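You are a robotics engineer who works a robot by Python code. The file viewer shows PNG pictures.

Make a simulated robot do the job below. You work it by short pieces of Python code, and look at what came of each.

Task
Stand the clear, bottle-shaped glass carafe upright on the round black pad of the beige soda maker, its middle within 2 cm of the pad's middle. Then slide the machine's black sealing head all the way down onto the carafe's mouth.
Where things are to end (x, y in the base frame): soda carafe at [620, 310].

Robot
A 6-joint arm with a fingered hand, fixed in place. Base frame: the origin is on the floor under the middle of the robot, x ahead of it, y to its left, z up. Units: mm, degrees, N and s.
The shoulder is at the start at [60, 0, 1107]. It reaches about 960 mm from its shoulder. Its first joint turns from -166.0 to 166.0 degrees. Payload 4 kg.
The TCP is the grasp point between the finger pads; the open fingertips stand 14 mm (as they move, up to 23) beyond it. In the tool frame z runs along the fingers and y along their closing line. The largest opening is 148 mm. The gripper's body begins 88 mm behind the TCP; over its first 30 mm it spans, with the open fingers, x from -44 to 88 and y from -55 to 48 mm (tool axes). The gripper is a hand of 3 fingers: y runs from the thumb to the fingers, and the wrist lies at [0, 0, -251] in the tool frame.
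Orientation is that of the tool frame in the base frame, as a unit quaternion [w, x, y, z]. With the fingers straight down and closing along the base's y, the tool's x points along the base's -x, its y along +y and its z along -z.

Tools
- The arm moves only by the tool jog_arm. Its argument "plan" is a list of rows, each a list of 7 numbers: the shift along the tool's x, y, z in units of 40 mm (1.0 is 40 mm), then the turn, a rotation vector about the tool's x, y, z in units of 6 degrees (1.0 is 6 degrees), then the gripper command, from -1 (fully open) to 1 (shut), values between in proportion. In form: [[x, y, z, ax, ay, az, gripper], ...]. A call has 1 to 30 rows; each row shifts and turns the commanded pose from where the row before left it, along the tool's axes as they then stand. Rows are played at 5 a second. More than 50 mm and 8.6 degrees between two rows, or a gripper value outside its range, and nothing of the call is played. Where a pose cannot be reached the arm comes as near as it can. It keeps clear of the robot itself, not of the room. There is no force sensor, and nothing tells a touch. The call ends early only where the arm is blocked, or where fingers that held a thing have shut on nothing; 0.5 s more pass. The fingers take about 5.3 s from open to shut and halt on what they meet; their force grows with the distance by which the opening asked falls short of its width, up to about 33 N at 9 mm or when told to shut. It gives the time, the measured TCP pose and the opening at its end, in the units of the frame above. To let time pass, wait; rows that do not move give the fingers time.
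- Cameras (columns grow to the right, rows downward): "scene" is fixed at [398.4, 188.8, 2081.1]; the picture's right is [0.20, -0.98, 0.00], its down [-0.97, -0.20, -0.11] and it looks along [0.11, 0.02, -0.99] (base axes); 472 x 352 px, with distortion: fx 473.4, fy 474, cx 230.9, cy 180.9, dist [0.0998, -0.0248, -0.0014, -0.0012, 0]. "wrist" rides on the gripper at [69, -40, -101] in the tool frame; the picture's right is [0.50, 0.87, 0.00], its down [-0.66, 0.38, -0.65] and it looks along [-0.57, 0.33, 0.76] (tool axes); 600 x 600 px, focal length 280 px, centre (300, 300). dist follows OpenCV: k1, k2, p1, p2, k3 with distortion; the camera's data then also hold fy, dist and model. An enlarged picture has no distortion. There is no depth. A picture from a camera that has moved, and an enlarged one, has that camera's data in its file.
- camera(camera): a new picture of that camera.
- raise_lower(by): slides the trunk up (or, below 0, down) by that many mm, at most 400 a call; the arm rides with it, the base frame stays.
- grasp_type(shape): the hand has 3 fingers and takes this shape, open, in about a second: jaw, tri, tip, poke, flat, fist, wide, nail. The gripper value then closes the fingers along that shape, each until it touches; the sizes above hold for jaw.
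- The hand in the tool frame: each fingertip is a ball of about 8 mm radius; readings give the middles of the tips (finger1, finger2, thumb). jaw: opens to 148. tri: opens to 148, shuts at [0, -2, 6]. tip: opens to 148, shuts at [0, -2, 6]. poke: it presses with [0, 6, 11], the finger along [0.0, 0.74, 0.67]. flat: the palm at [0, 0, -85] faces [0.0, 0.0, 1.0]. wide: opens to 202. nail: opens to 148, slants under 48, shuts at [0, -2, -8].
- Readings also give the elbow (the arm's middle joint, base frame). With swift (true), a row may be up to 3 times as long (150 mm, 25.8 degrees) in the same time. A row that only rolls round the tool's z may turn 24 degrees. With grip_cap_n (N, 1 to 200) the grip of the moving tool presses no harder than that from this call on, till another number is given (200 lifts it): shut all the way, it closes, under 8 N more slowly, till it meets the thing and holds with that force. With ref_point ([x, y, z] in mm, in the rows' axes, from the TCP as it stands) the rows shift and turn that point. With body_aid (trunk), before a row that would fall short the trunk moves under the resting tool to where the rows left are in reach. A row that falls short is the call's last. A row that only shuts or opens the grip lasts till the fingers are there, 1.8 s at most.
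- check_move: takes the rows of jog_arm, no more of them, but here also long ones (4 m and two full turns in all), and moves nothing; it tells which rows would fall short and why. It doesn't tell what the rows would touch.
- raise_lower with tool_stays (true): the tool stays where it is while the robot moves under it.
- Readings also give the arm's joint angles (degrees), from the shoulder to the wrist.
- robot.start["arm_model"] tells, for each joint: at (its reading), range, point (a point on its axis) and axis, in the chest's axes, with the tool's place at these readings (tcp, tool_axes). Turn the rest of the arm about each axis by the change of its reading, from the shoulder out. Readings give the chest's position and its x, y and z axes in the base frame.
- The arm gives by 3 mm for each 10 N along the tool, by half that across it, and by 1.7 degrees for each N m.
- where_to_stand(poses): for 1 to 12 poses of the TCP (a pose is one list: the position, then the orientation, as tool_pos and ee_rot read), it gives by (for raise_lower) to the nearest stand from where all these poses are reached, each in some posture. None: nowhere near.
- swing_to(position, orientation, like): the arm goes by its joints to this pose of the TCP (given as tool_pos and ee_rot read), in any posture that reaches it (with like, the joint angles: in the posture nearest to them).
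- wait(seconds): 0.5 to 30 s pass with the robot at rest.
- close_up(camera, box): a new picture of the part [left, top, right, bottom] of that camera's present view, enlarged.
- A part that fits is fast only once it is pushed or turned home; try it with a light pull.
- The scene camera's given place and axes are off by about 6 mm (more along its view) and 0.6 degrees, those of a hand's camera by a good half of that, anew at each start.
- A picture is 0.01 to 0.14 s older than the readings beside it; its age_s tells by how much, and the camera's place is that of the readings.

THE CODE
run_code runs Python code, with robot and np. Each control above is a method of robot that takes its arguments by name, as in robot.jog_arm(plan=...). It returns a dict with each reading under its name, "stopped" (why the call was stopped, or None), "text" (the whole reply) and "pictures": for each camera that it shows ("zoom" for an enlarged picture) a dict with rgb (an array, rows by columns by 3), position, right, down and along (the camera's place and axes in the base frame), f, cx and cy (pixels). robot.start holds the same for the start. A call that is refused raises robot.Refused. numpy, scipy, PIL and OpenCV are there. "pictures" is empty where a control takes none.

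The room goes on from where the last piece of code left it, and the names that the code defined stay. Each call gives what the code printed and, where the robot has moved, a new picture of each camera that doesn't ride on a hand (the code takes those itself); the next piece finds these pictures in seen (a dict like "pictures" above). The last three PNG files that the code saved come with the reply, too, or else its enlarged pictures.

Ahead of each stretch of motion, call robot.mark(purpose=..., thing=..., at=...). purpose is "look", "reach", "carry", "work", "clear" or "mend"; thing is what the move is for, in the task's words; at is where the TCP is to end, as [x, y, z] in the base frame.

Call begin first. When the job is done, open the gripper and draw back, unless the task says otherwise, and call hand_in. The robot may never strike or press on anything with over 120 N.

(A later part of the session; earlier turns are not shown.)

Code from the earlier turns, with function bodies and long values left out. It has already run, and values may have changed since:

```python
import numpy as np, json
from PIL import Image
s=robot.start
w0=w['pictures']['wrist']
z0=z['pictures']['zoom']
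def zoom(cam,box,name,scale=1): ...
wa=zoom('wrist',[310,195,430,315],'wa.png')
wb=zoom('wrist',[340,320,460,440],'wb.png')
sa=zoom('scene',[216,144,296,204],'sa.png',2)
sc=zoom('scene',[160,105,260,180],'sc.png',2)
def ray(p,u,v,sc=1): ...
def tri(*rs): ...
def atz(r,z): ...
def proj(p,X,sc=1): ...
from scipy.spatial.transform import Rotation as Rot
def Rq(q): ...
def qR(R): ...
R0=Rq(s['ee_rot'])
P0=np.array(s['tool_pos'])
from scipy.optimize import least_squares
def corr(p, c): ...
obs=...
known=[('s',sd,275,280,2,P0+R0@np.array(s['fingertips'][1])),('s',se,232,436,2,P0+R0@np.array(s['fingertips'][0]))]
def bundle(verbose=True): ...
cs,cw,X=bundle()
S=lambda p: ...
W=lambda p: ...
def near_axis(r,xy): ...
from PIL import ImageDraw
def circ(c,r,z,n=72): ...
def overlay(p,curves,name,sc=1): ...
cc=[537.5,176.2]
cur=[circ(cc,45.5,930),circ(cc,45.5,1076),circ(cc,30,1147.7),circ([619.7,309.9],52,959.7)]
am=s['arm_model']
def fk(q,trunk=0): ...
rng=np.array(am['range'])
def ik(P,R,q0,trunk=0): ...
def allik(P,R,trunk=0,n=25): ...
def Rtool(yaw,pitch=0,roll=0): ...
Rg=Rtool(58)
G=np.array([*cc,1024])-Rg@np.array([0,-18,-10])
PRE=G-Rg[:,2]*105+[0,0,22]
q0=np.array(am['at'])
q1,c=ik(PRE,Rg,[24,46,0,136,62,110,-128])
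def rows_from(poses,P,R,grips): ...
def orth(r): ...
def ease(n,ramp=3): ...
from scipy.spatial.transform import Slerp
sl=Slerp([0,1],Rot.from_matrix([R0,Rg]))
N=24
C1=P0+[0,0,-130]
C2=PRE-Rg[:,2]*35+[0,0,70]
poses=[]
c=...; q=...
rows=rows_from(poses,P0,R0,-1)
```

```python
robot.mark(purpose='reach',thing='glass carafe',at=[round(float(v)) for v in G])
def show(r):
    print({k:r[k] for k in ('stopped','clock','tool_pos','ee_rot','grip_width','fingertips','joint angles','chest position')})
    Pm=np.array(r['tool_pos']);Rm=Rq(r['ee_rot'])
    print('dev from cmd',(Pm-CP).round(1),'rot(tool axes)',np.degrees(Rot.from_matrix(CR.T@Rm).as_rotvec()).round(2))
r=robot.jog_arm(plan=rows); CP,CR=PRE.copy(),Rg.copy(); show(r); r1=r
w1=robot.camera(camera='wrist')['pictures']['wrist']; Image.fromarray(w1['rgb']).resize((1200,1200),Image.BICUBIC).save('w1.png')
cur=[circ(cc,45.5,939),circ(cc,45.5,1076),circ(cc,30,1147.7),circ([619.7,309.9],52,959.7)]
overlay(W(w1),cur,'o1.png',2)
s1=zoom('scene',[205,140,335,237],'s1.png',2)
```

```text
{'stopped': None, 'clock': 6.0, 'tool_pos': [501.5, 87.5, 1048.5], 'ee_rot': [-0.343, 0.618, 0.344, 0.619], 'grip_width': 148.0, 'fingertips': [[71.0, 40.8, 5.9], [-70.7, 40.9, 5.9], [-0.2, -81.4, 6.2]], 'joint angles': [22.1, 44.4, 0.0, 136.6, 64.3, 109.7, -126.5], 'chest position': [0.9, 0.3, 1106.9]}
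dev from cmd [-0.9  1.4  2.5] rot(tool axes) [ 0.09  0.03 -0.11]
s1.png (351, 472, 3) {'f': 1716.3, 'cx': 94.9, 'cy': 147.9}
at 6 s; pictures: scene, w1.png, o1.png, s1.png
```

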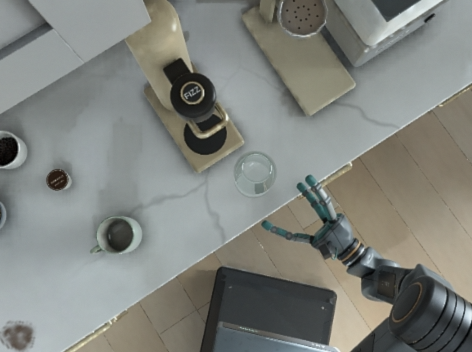

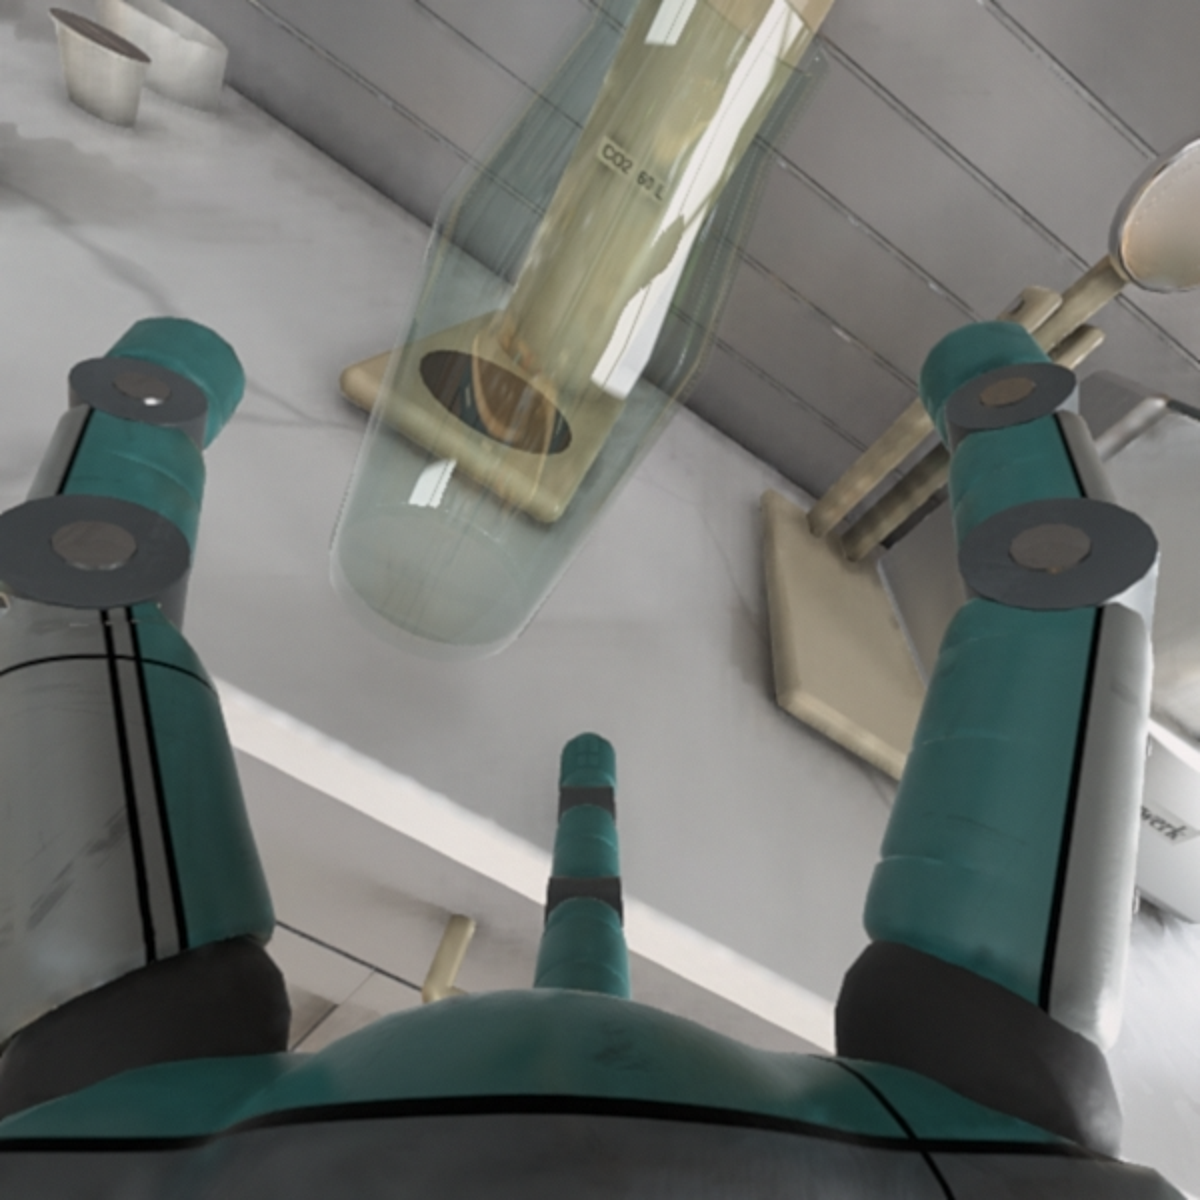

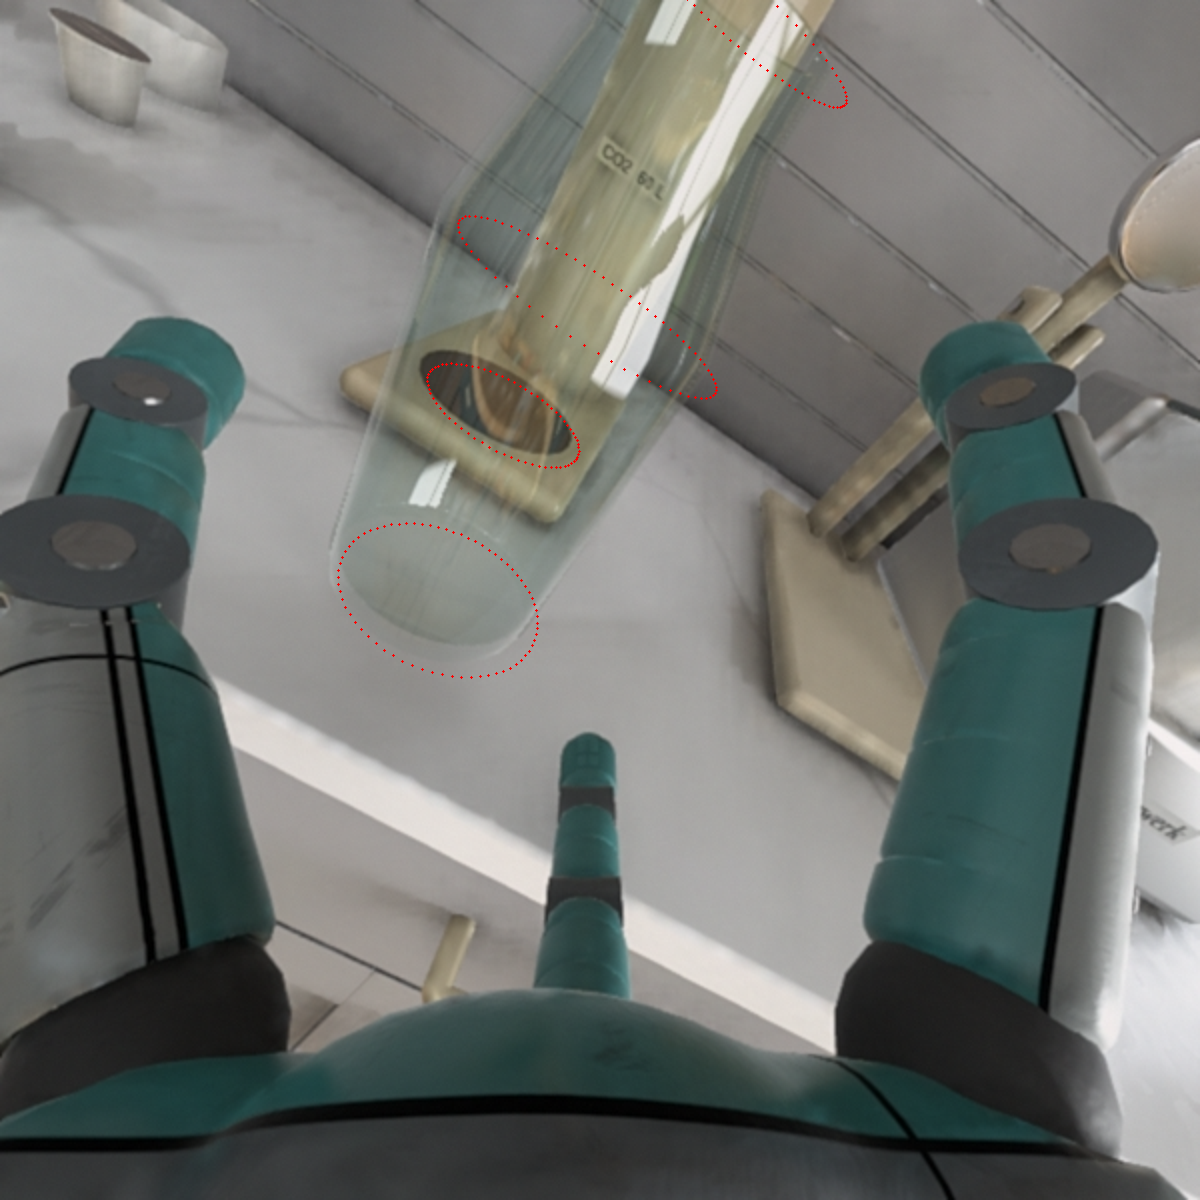

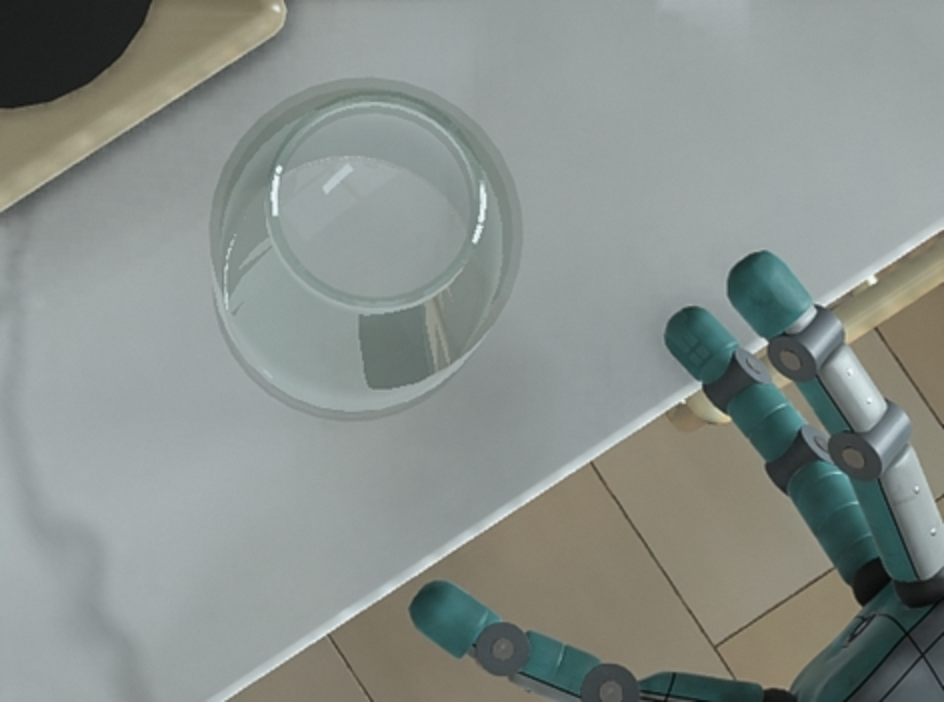

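```python
wd=zoom('wrist',[150,160,330,340],'wd.png',2)
we=zoom('wrist',[200,0,430,230],'we.png',2)
P1=np.array(r1['tool_pos']);R1=Rq(r1['ee_rot'])
for t,uv in zip(r1['fingertips'],[(757,281),(690,333),(438,609)]):
    Y=P1+R1@np.array(t); print(proj(S(s1),Y,2),uv); known.append(('s',s1,*uv,2,Y))
```

```text
wd.png (600, 600, 3) {'f': 934.2, 'cx': 500.0, 'cy': 466.7}
we.png (600, 600, 3) {'f': 731.1, 'cx': 260.9, 'cy': 782.6}
[743.99620774 279.1096358 ] (757, 281)
[678.55909782 328.43808691] (690, 333)
[430.61616387 602.15244396] (438, 609)
at 6 s; pictures: wd.png, we.png
```

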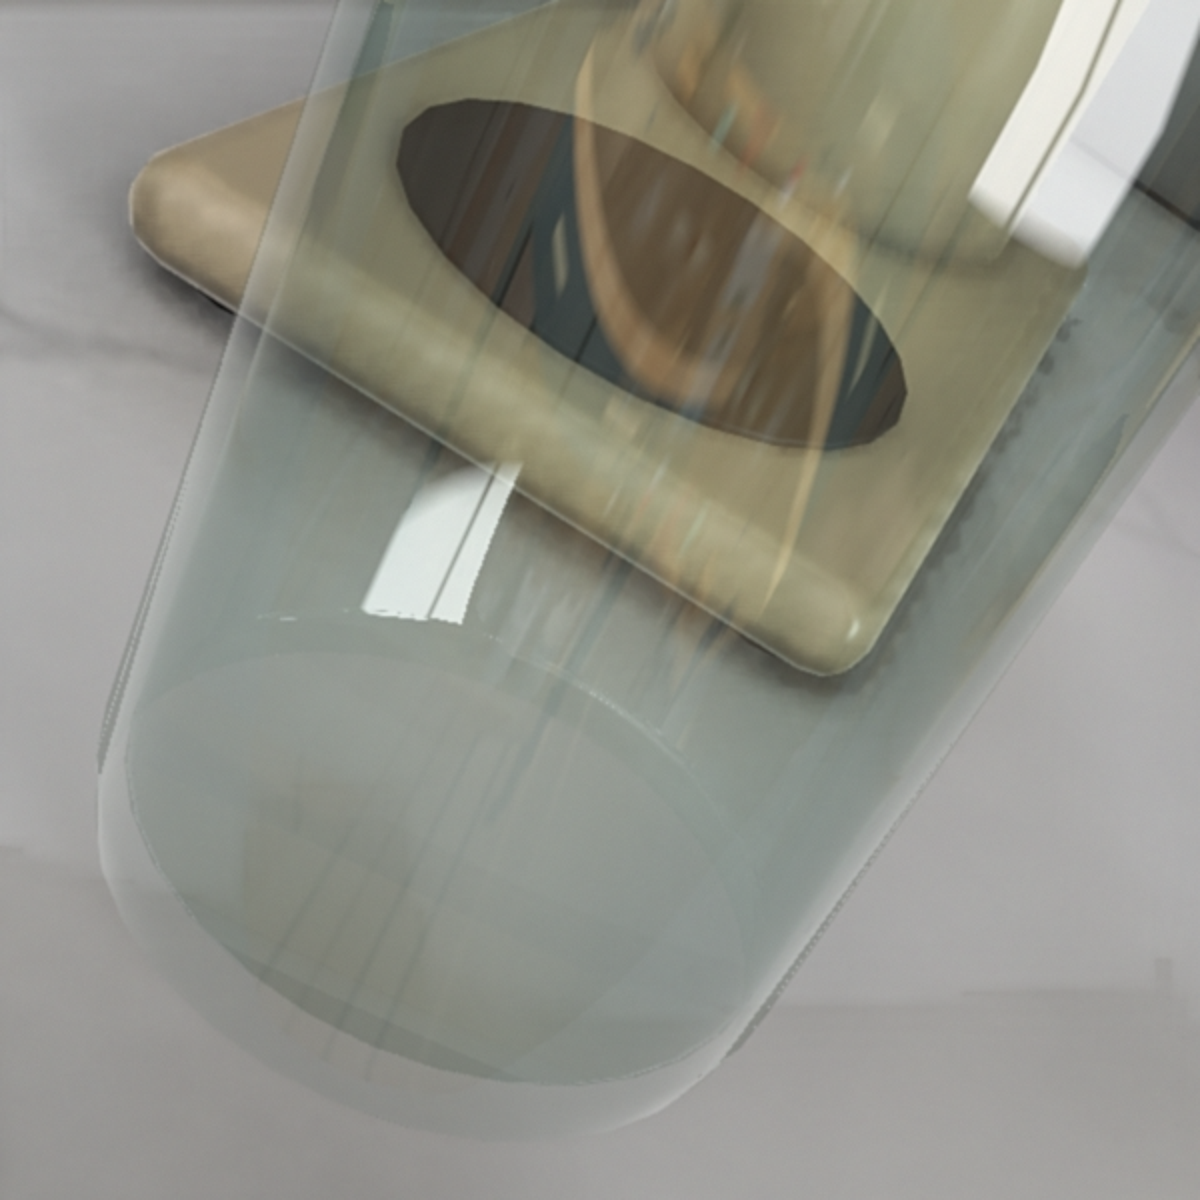

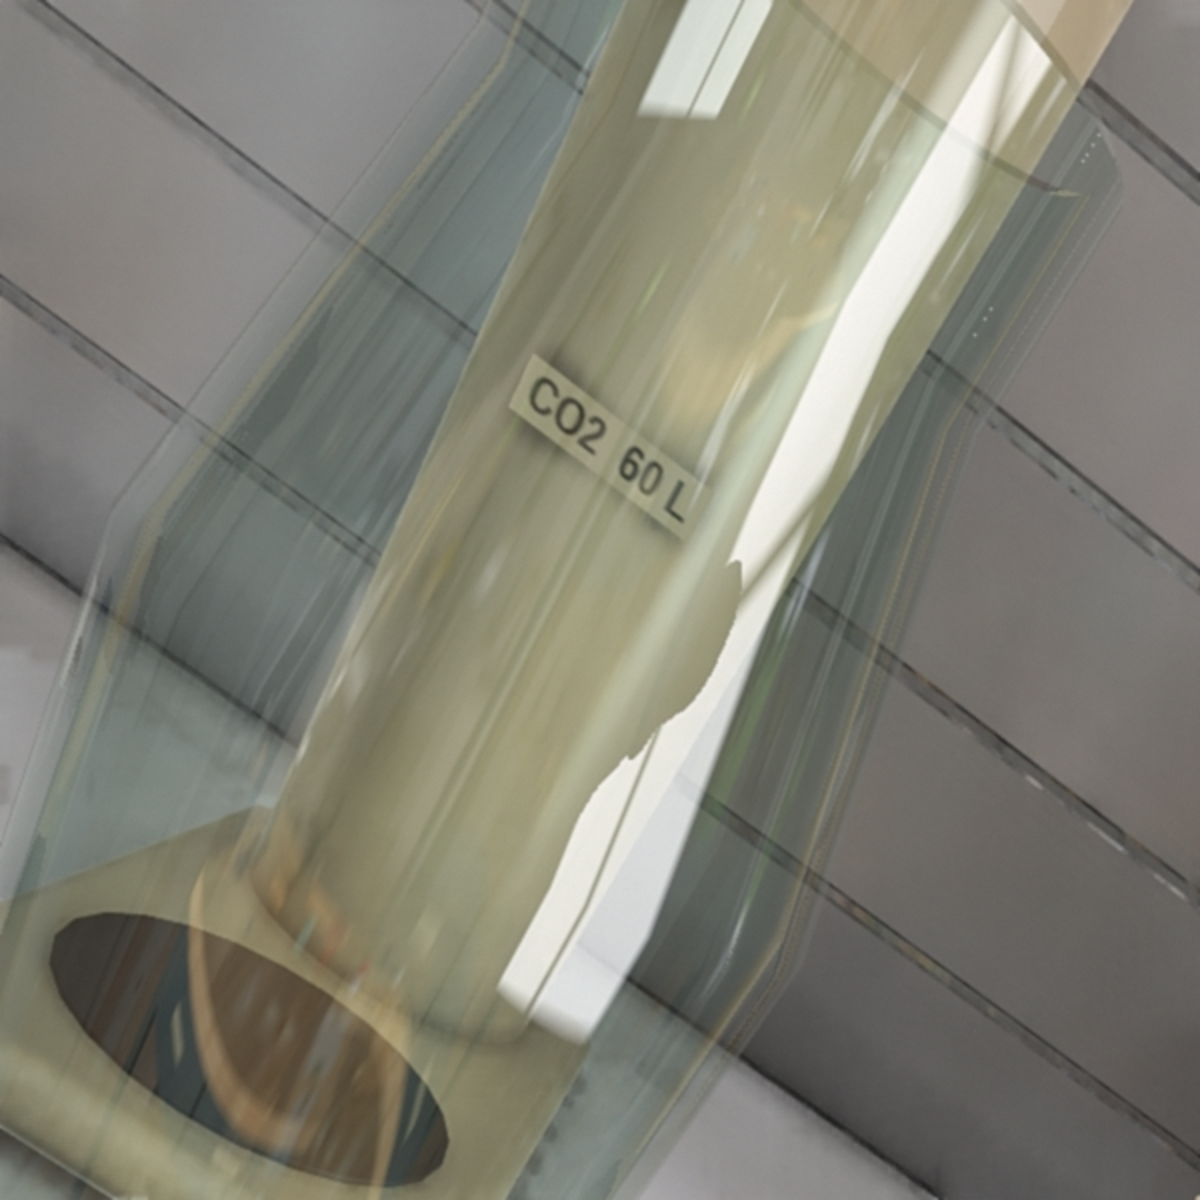

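```python
circ_obs={
'pad':[('w',wd,2,[(397,162),(403,128),(430,108),(478,98),(545,105),(700,160),(850,275),(897,350),(907,400),(897,430),(865,445),(820,449),(690,420),(575,363),(500,305),(420,220)]),
       ('s',sc,2,[(223,275),(243,355),(315,442),(430,467),(520,447),(603,365),(629,262),(615,198),(252,167),(500,81),(575,135)]),
       ('w',wa,1,[(428,412),(413,378),(370,351),(325,346),(215,445),(230,487),(300,514),(360,502),(410,465)])],
'bot':[('w',wd,2,[(100,850),(130,935),(250,1050),(400,1128),(500,1142),(600,1132),(680,1097),(340,652),(450,668)]),
       ('w',wa,1,[(215,55),(160,66),(120,92),(100,125),(260,70)]),
       ('s',sa,2,[(440,633),(330,605),(250,520),(530,612),(600,562)])],
'sh':[('s',sa,2,[(460,78),(600,120),(690,220),(717,335),(690,445),(210,320),(250,195),(350,105)]),('w',we,2,[(112,515),(797,970)]),('w',wa,1,[(120,348),(362,262)])],
'top':[('s',sa,2,[(303,275),(480,97),(659,275),(480,450),(355,150),(605,400)]),('w',wa,1,[(187,445),(370,425),(275,513),(290,369)]),('w',we,2,[(1122,178)])]}
sil=[('w',wd,2,[(335,0),(237,312),(165,540),(99,765),(735,1055),(900,815),(1100,545),(1199,400)])]
pobs={k:obs[k] for k in ('fizz','hR','hL','aR','aL')}
pobs['labL']=[('w',wb,302,110,1),('w',we,522,379,2)]
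pobs['labR']=[('w',wb,190,128,1),('w',we,697,512,2)]
def fit():
    names=list(pobs)
    x0=np.concatenate([cs,cw,[618,309,966,51, 536,176,45,947,1078,1150,29.5]]+[tri(*[ray(*o[1:]) for o in pobs[n]])[0] for n in names])
    def res(x):
        C={'s':x[:6],'w':x[6:12]}; px,py,pz,pr,cx,cy,cr,z0_,z1_,z2_,r2=x[12:23]
        r=list(x[:6]/np.array([4,4,8,.4,.4,.4]))+list(x[6:12]/np.array([2.2,2.2,4,.22,.22,.22]))
        cir={'pad':(px,py,pz,pr),'bot':(cx,cy,z0_,cr),'sh':(cx,cy,z1_,cr),'top':(cx,cy,z2_,r2)}
        for n,L in circ_obs.items():
            a,b,zz,rr=cir[n]
            for k,p,sc_,uvs in L:
                pc=corr(p,C[k])
                for uv in uvs:
                    o,d=ray(pc,*uv,sc_)
                    if p is we:
                        t=((np.array([a,b])-o[:2])@d[:2])/(d[:2]@d[:2]);Q=o+t*d
                        r+=[(Q[2]-zz)/1.0,(np.hypot(Q[0]-a,Q[1]-b)-rr)/.7]; continue
                    Q=atz((o,d),zz); v=Q[:2]-[a,b]; nn=v/np.linalg.norm(v)
                    r.append((np.linalg.norm(v)-rr)*abs(d[2])/np.hypot(d[2],d[:2]@nn)/.8)
        for k,p,sc_,uvs in sil:
            pc=corr(p,C[k])
            for uv in uvs:
                o,d=ray(pc,*uv,sc_); e=d[:2]/np.linalg.norm(d[:2]); v=np.array([cx,cy])-o[:2]
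                r.append((abs(e[0]*v[1]-e[1]*v[0])-cr)/.6)
        X={n:x[23+3*i:26+3*i] for i,n in enumerate(names)}
        for n in names:
            for k,p,u,v,sc_ in pobs[n]:
                o,d=ray(corr(p,C[k]),u,v,sc_); r+=list(np.cross(X[n]-o,d)/.8)
        for k,p,u,v,sc_,Y in known:
            o,d=ray(corr(p,C[k]),u,v,sc_); r+=list(np.cross(Y-o,d)/1.2)
        r+=[(px-620)/4,(py-310)/4,(px-X['fizz'][0]),(py-X['fizz'][1])]
        return np.array(r)
    sol=least_squares(res,x0,loss='soft_l1'); x=sol.x
    e=np.sqrt(np.diag(np.linalg.inv(sol.jac.T@sol.jac)))
    print(sol.cost,len(sol.fun),np.abs(sol.fun).max()); print(x[:6].round(2),x[6:12].round(2)); print(x[12:23].round(1)); print(e[12:23].round(1))
    for i,n in enumerate(names): print(n,x[23+3*i:26+3*i].round(1))
    return x
xx=fit(); cs,cw=xx[:6],xx[6:12]
px,py,pz,pr,cx,cy,cr,zb,zs,zt,rt=xx[12:23]; cc=[cx,cy]
cur=[circ(cc,cr,zb),circ(cc,cr,zs),circ(cc,rt,zt),circ([px,py],pr,pz)]+[np.array([P1+R1@np.array(t) for t in r1['fingertips']])]
overlay(W(w1),cur,'o1.png',2)
print('nozzle',near_axis(ray(W(wb),304,214),[px,py]),'neck',near_axis(ray(W(we),975,430,2),cc))
# counter edge height: scene edge plane against wrist rays
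oa,da=ray(S(s1),212,700,2); ob,db=ray(S(s1),943,221,2); nrm=np.cross(da,db)
for p,uv,sc_ in [(w1,(220,680),2),(w1,(540,855),2),(w1,(830,1010),2),(w0,(300,190),1)]:
    o,d=ray(W(p),*uv,sc_); print((o+d*((oa-o)@nrm)/(d@nrm)).round(1))
```

```text
27.95525656650696 162 2.9758558776299324
[-0.76 -2.27  8.58  0.21 -0.79 -0.17] [ 3.67  0.06  2.96 -0.15  0.07 -0.03]
[ 617.9  312.5  966.1   51.6  536.7  179.2   45.1  944.3 1080.1 1151.1
   29.7]
[1.1 1.1 1.2 0.3 0.8 0.6 0.3 1.4 1.3 1.1 0.3]
fizz [ 618.1  312.3 1293. ]
hR [ 593.5  251.4 1259.9]
hL [ 556.3  285.  1262.1]
aR [ 679.6  346.6 1275.4]
aL [ 653.8  373.  1276. ]
labL [ 651.4  380.6 1103.7]
labR [ 685.5  345.7 1103.8]
nozzle (array([ 617.7,  312.6, 1206.3]), 0.2) neck (array([ 557.3,  158.3, 1130.5]), -29.3)
[451.2 138.7 943.4]
[533.2  55.9 941. ]
[622.8 -34.5 940.4]
[534.6  54.5 905.9]
at 6 s; pictures: o1.png
```

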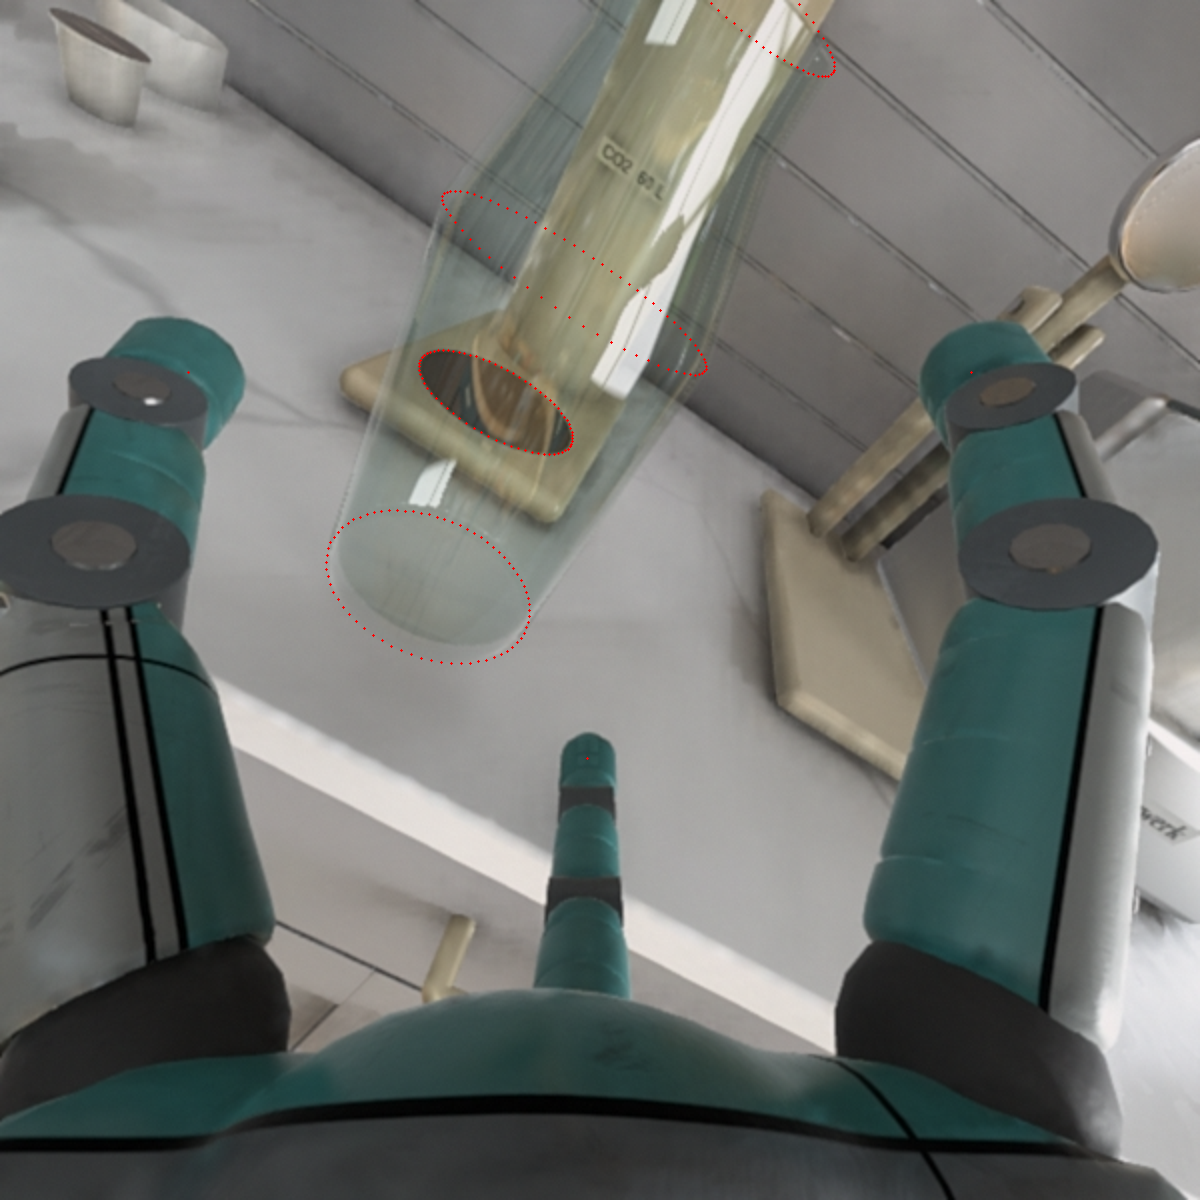

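```python
G=np.array([*cc,1028.5])-Rg@np.array([0,-19,-6]); print(G)
CP=P1.copy()
def bez(pts,ts):
    from math import comb
    n=len(pts)-1
    return [sum(comb(n,i)*(1-t)**(n-i)*t**i*np.array(p,float) for i,p in enumerate(pts)) for t in ts]
def go(poses,grips,**kw):
    global CP,CR
    rows=rows_from(poses,CP,CR,grips)
    r=robot.jog_arm(plan=rows,**kw); CP,CR=poses[-1][0].copy(),poses[-1][1].copy(); show(r); return r
pts=bez([CP,G-Rg[:,2]*65,G-Rg[:,2]*35,G],ease(9))
robot.mark(purpose='reach',thing='glass carafe',at=[round(float(v)) for v in G])
r2=go([(p,Rg) for p in pts],-1)
w2=robot.camera(camera='wrist')['pictures']['wrist']
overlay(W(w2),cur[:4],'o1.png',2)
s2=zoom('scene',[205,140,335,237],'s2.png',2)
```

```text
[ 555.95726012  174.17147789 1028.5       ]
{'stopped': None, 'clock': 8.3, 'tool_pos': [556.6, 173.3, 1028.1], 'ee_rot': [-0.343, 0.617, 0.345, 0.618], 'grip_width': 148.0, 'fingertips': [[71.0, 40.8, 5.9], [-70.7, 40.9, 5.9], [-0.2, -81.4, 6.2]], 'joint angles': [6.2, 48.5, 0.0, 129.6, 80.9, 108.3, -123.2], 'chest position': [1.1, 0.6, 1106.9]}
dev from cmd [ 0.6 -0.9 -0.4] rot(tool axes) [ 0.24 -0.01 -0.18]
s2.png (351, 472, 3) {'f': 1716.3, 'cx': 94.9, 'cy': 147.9}
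at 8 s; pictures: scene, o1.png, s2.png
```

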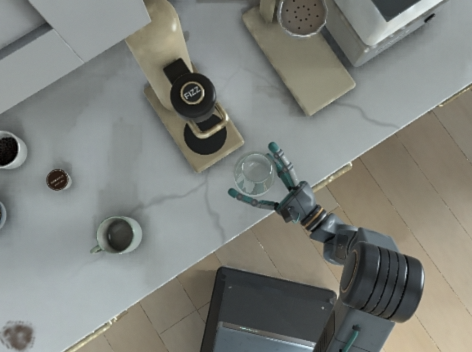

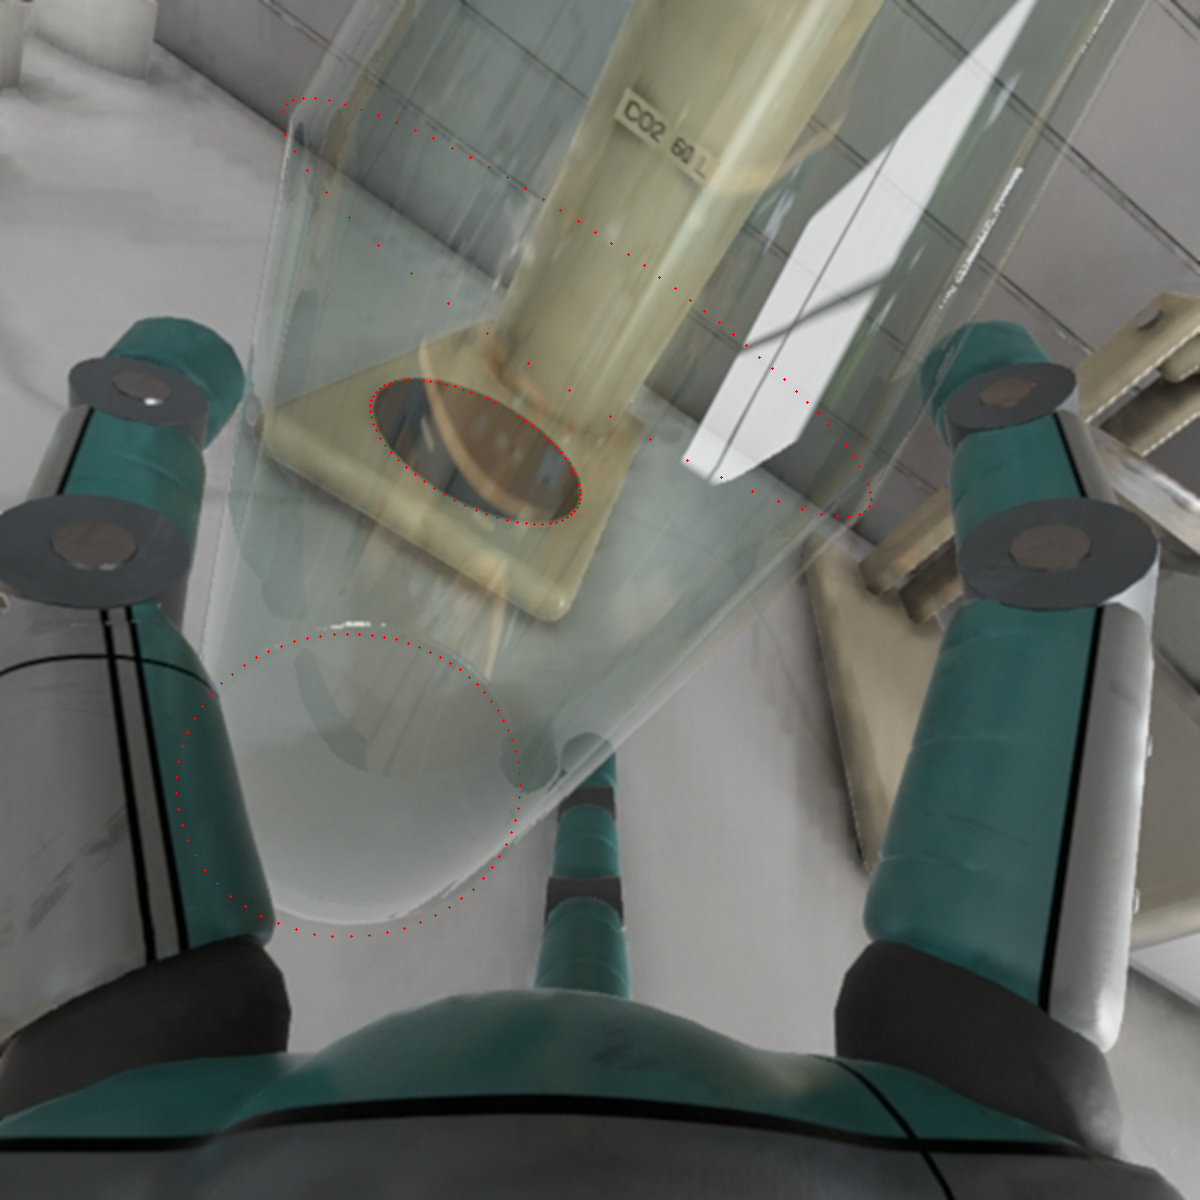

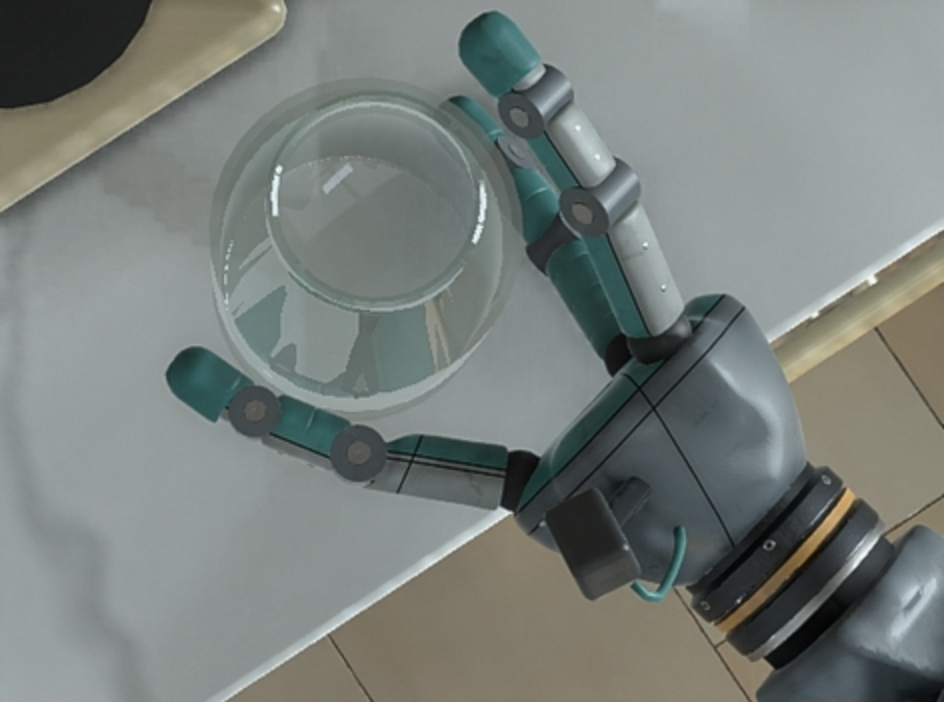

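```python
r3=go([(CP,CR)]*2,1)
w3=robot.camera(camera='wrist')['pictures']['wrist']
overlay(W(w3),cur[:4],'o1.png',2)
s3=zoom('scene',[205,140,335,237],'s3.png',2)
print(r3['text'])
```

```text
{'stopped': None, 'clock': 12.5, 'tool_pos': [556.4, 173.4, 1028.1], 'ee_rot': [-0.342, 0.619, 0.343, 0.619], 'grip_width': 79.9, 'fingertips': [[23.7, 28.4, 3.7], [-26.0, 27.9, 3.9], [0.3, -68.8, 3.7]], 'joint angles': [6.1, 48.4, 0.0, 129.8, 81.1, 108.4, -123.3], 'chest position': [0.6, 0.8, 1106.3]}
dev from cmd [ 0.4 -0.8 -0.4] rot(tool axes) [-0.09 -0.04 -0.07]
s3.png (351, 472, 3) {'f': 1716.3, 'cx': 94.9, 'cy': 147.9}
clock: 12.5
tool_pos: [556.4, 173.4, 1028.1]
ee_rot: [-0.342, 0.619, 0.343, 0.619]
grip_width: 79.9
shape: jaw
fingertips: [[23.7, 28.4, 3.7], [-26.0, 27.9, 3.9], [0.3, -68.8, 3.7]]
joint angles: [6.1, 48.4, 0.0, 129.8, 81.1, 108.4, -123.3]
elbow: [377.6, -35.0, 1337.4]
joints allow a turn about the tool's z of: [290.0, -50.0]
trunk travel left (down, up): [-538.0, 52.0]
chest position: [0.6, 0.8, 1106.3]
chest axes: [[1.0, -0.0001, -0.0007], [0.0001, 1.0, -0.0003], [0.0007, 0.0003, 1.0]]
at 12 s; pictures: scene, o1.png, s3.png
```

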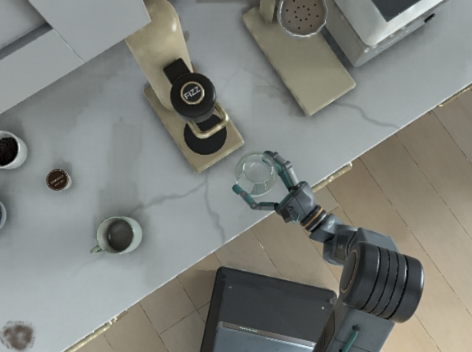

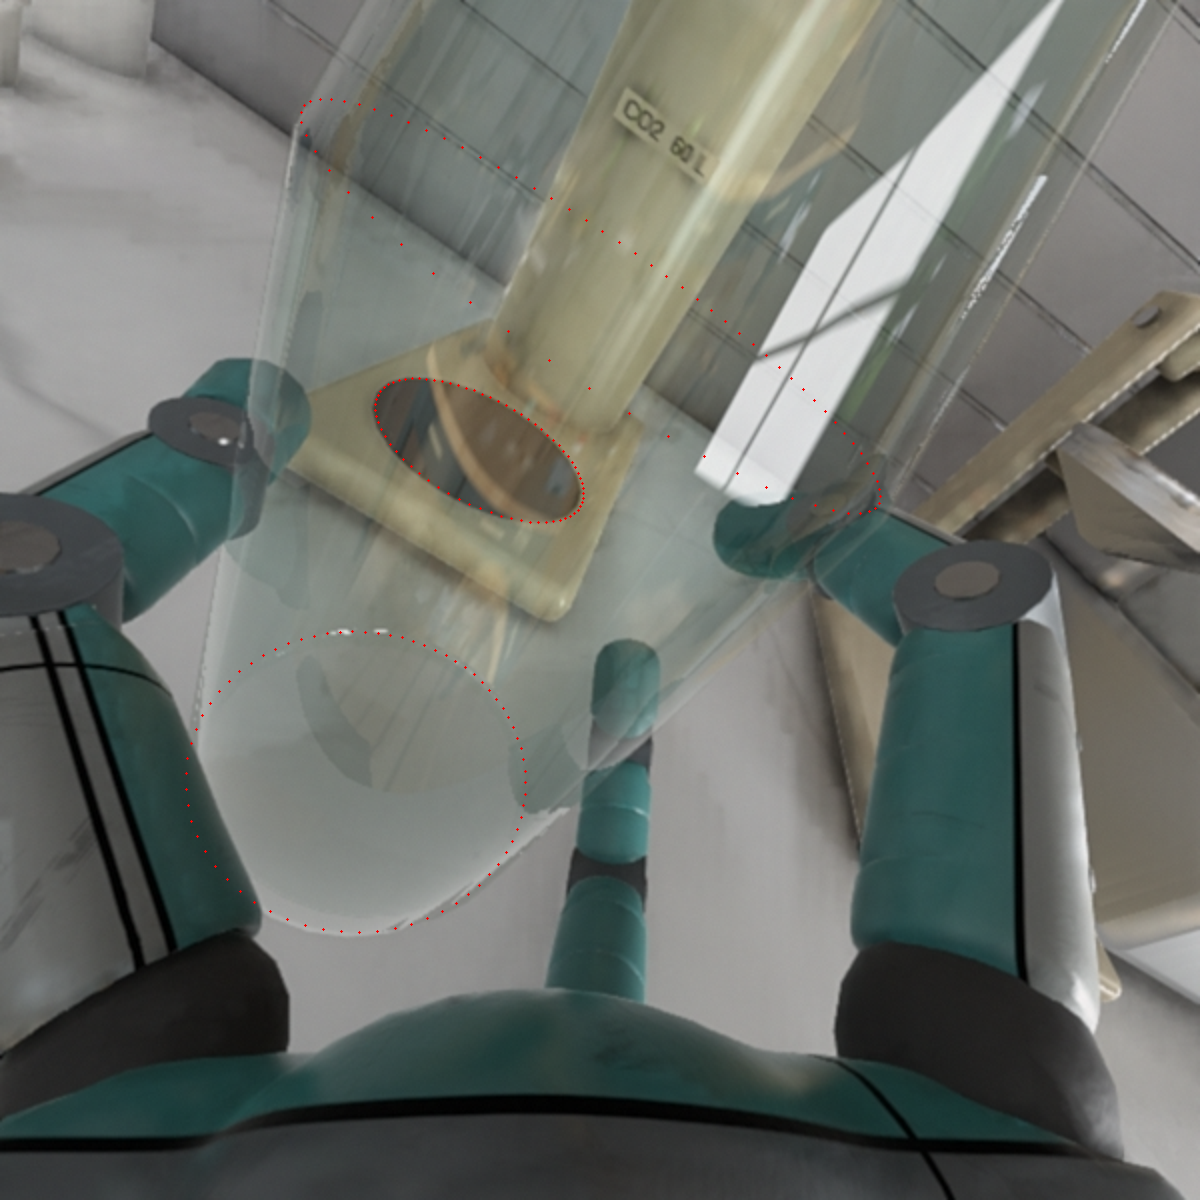

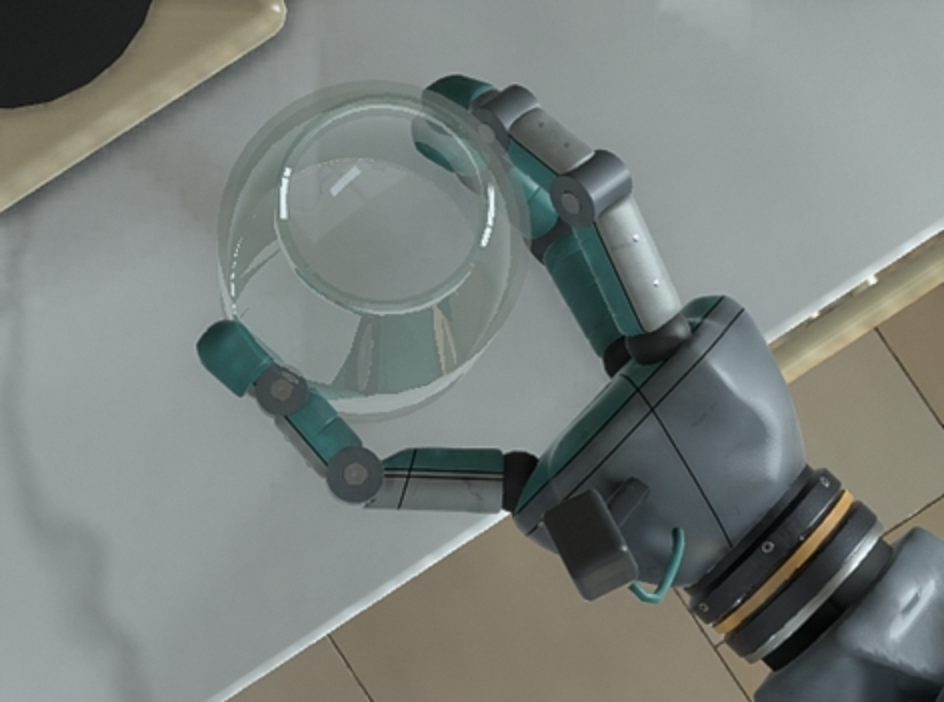

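```python
cc2=np.array([536.5,176.8])
P3=np.array(r3['tool_pos']);R3=Rq(r3['ee_rot'])
PL=G+np.array([px+0.5-cc2[0],py-0.5-cc2[1],23.0]); print(PL)
robot.mark(purpose='carry',thing='glass carafe',at=[round(float(v)) for v in PL])
A=CP.copy()
r4=go([(A+np.array([0,0,38])*t+Rg[:,2]*8*t**3,Rg) for t in ease(5)],1)
def held(r):
    P=np.array(r['tool_pos']);R=Rq(r['ee_rot'])
    return [(c-P3)@R3@R.T+P for c in (circ(cc2,cr,zb),circ(cc2,cr,zs),circ(cc2,rt,zt))]
w4=robot.camera(camera='wrist')['pictures']['wrist']
overlay(W(w4),held(r4)+[cur[3]],'o1.png',2)
s4=robot.close_up(camera='scene',box=[205,140,335,237])['pictures']['zoom']
overlay(S(s4),held(r4),'o2.png',2)
```

```text
[ 637.89982631  309.34442539 1051.5       ]
{'stopped': None, 'clock': 14.7, 'tool_pos': [560.9, 179.7, 1064.4], 'ee_rot': [-0.345, 0.619, 0.342, 0.617], 'grip_width': 79.6, 'fingertips': [[23.6, 27.8, 4.5], [-28.0, 24.8, 5.0], [0.1, -70.6, 4.1]], 'joint angles': [5.2, 42.6, 0.0, 130.3, 83.4, 105.1, -116.5], 'chest position': [0.7, 0.8, 1106.3]}
dev from cmd [ 0.7 -1.3 -2.1] rot(tool axes) [ 0.13 -0.02  0.29]
at 15 s; pictures: scene, o1.png, o2.png
```

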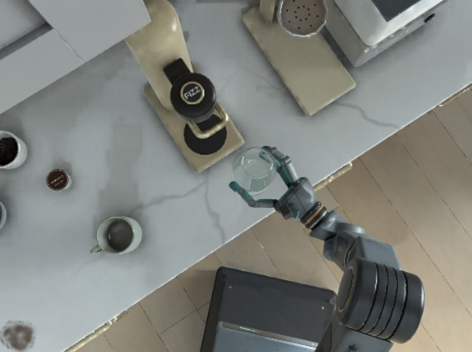

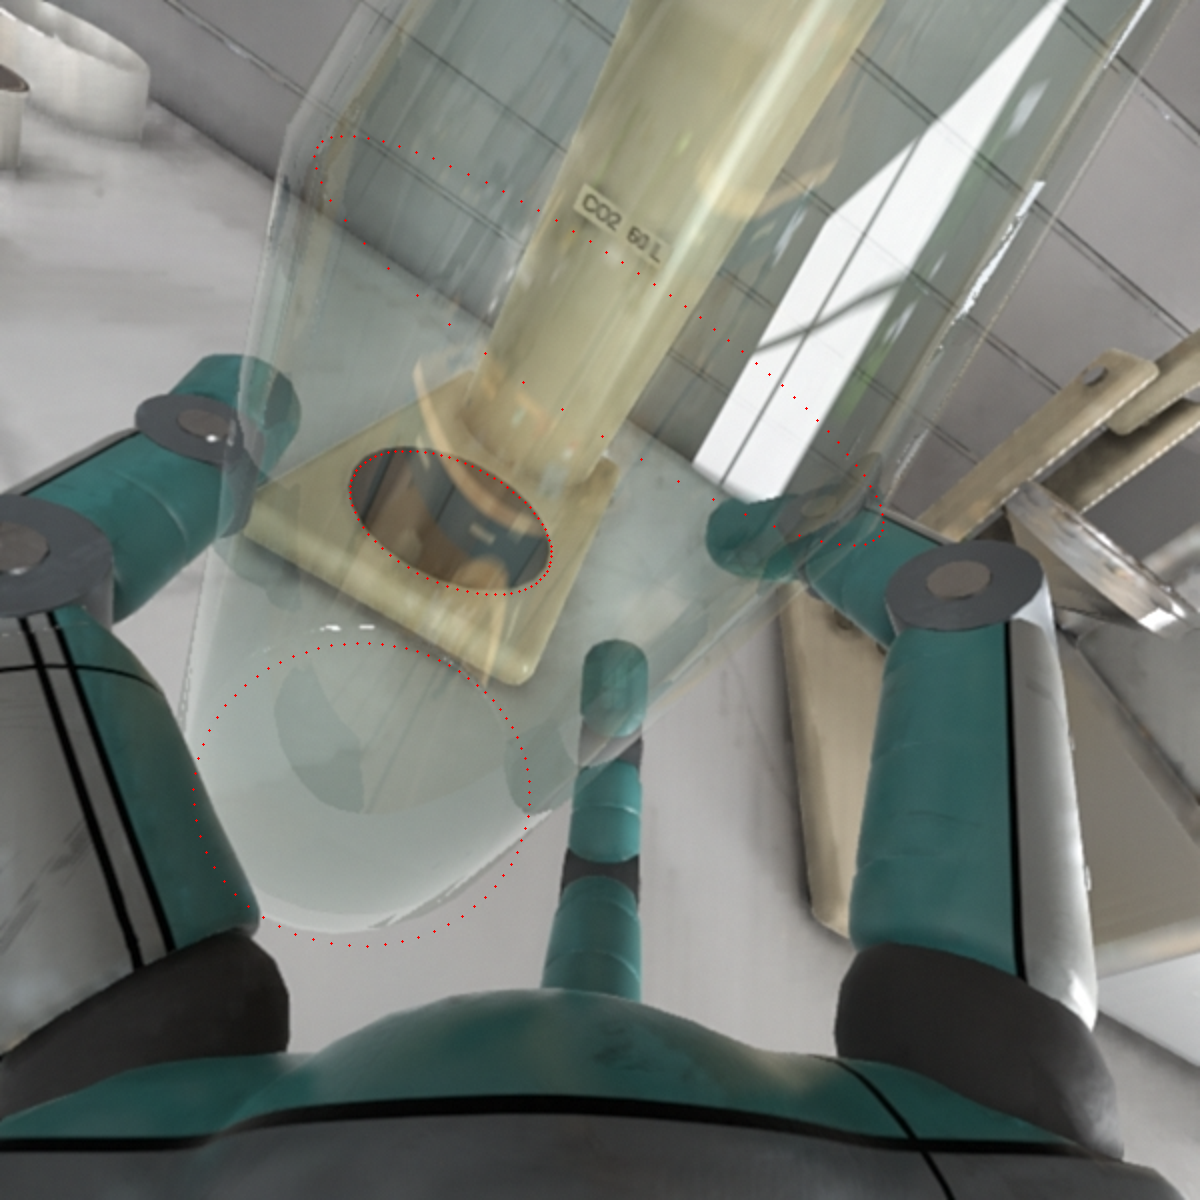

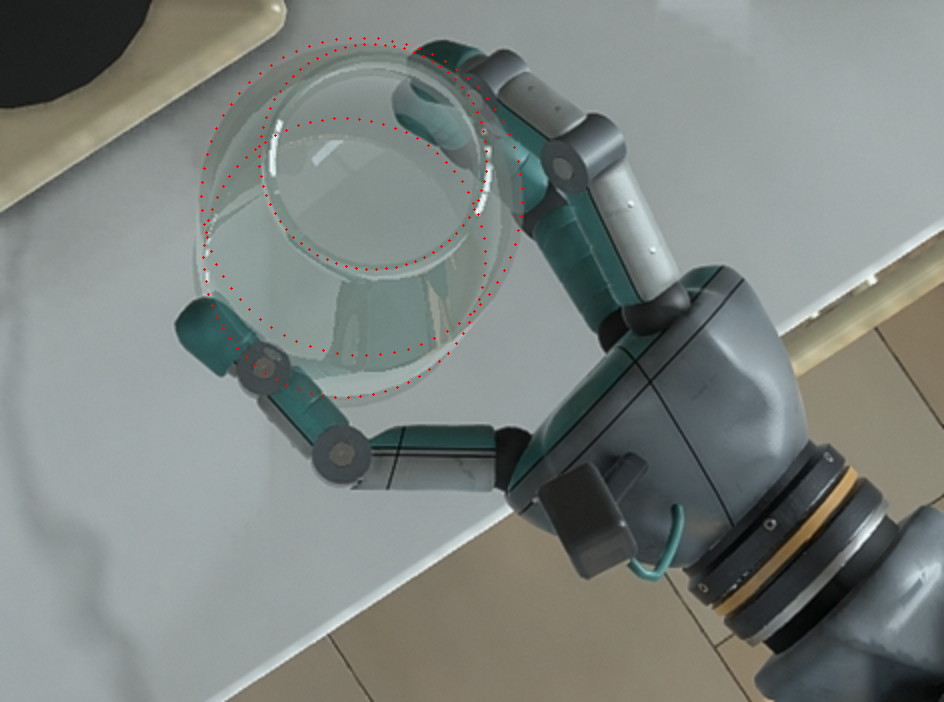

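```python
m=atz(ray(S(s4),379,168,2),1186); b=atz(ray(S(s4),341,262,2),979); print(m,b)
d=np.array([px,py])-(m+b)[:2]/2; print(d)
A=CP.copy()
r5=go([(A+np.array([*d,0])*t+np.array([0,0,-3])*t**6,Rg) for t in ease(12,4)],1)
w5=robot.camera(camera='wrist')['pictures']['wrist']
tg=[circ([px,py],cr,976),circ([px,py],cr,1111),cur[3]]
overlay(W(w5),tg,'o1.png',2)
s5=robot.close_up(camera='scene',box=[150,75,270,180])['pictures']['zoom']
overlay(S(s5),tg,'o2.png',2)
```

```text
[ 539.23159196  180.44396016 1186.        ] [539.08569396 184.1236934  979.        ]
[ 78.78392323 130.18912072]
{'stopped': None, 'clock': 17.7, 'tool_pos': [641.7, 312.3, 1062.2], 'ee_rot': [-0.344, 0.619, 0.342, 0.618], 'grip_width': 79.4, 'fingertips': [[23.6, 27.8, 4.5], [-28.0, 24.8, 5.0], [0.1, -70.6, 4.1]], 'joint angles': [-12.3, 47.8, 0.0, 112.2, 105.5, 90.9, -102.0], 'chest position': [0.9, 1.3, 1106.3]}
dev from cmd [ 2.7  1.2 -1.3] rot(tool axes) [0.02 0.01 0.18]
at 18 s; pictures: scene, o1.png, o2.png
```

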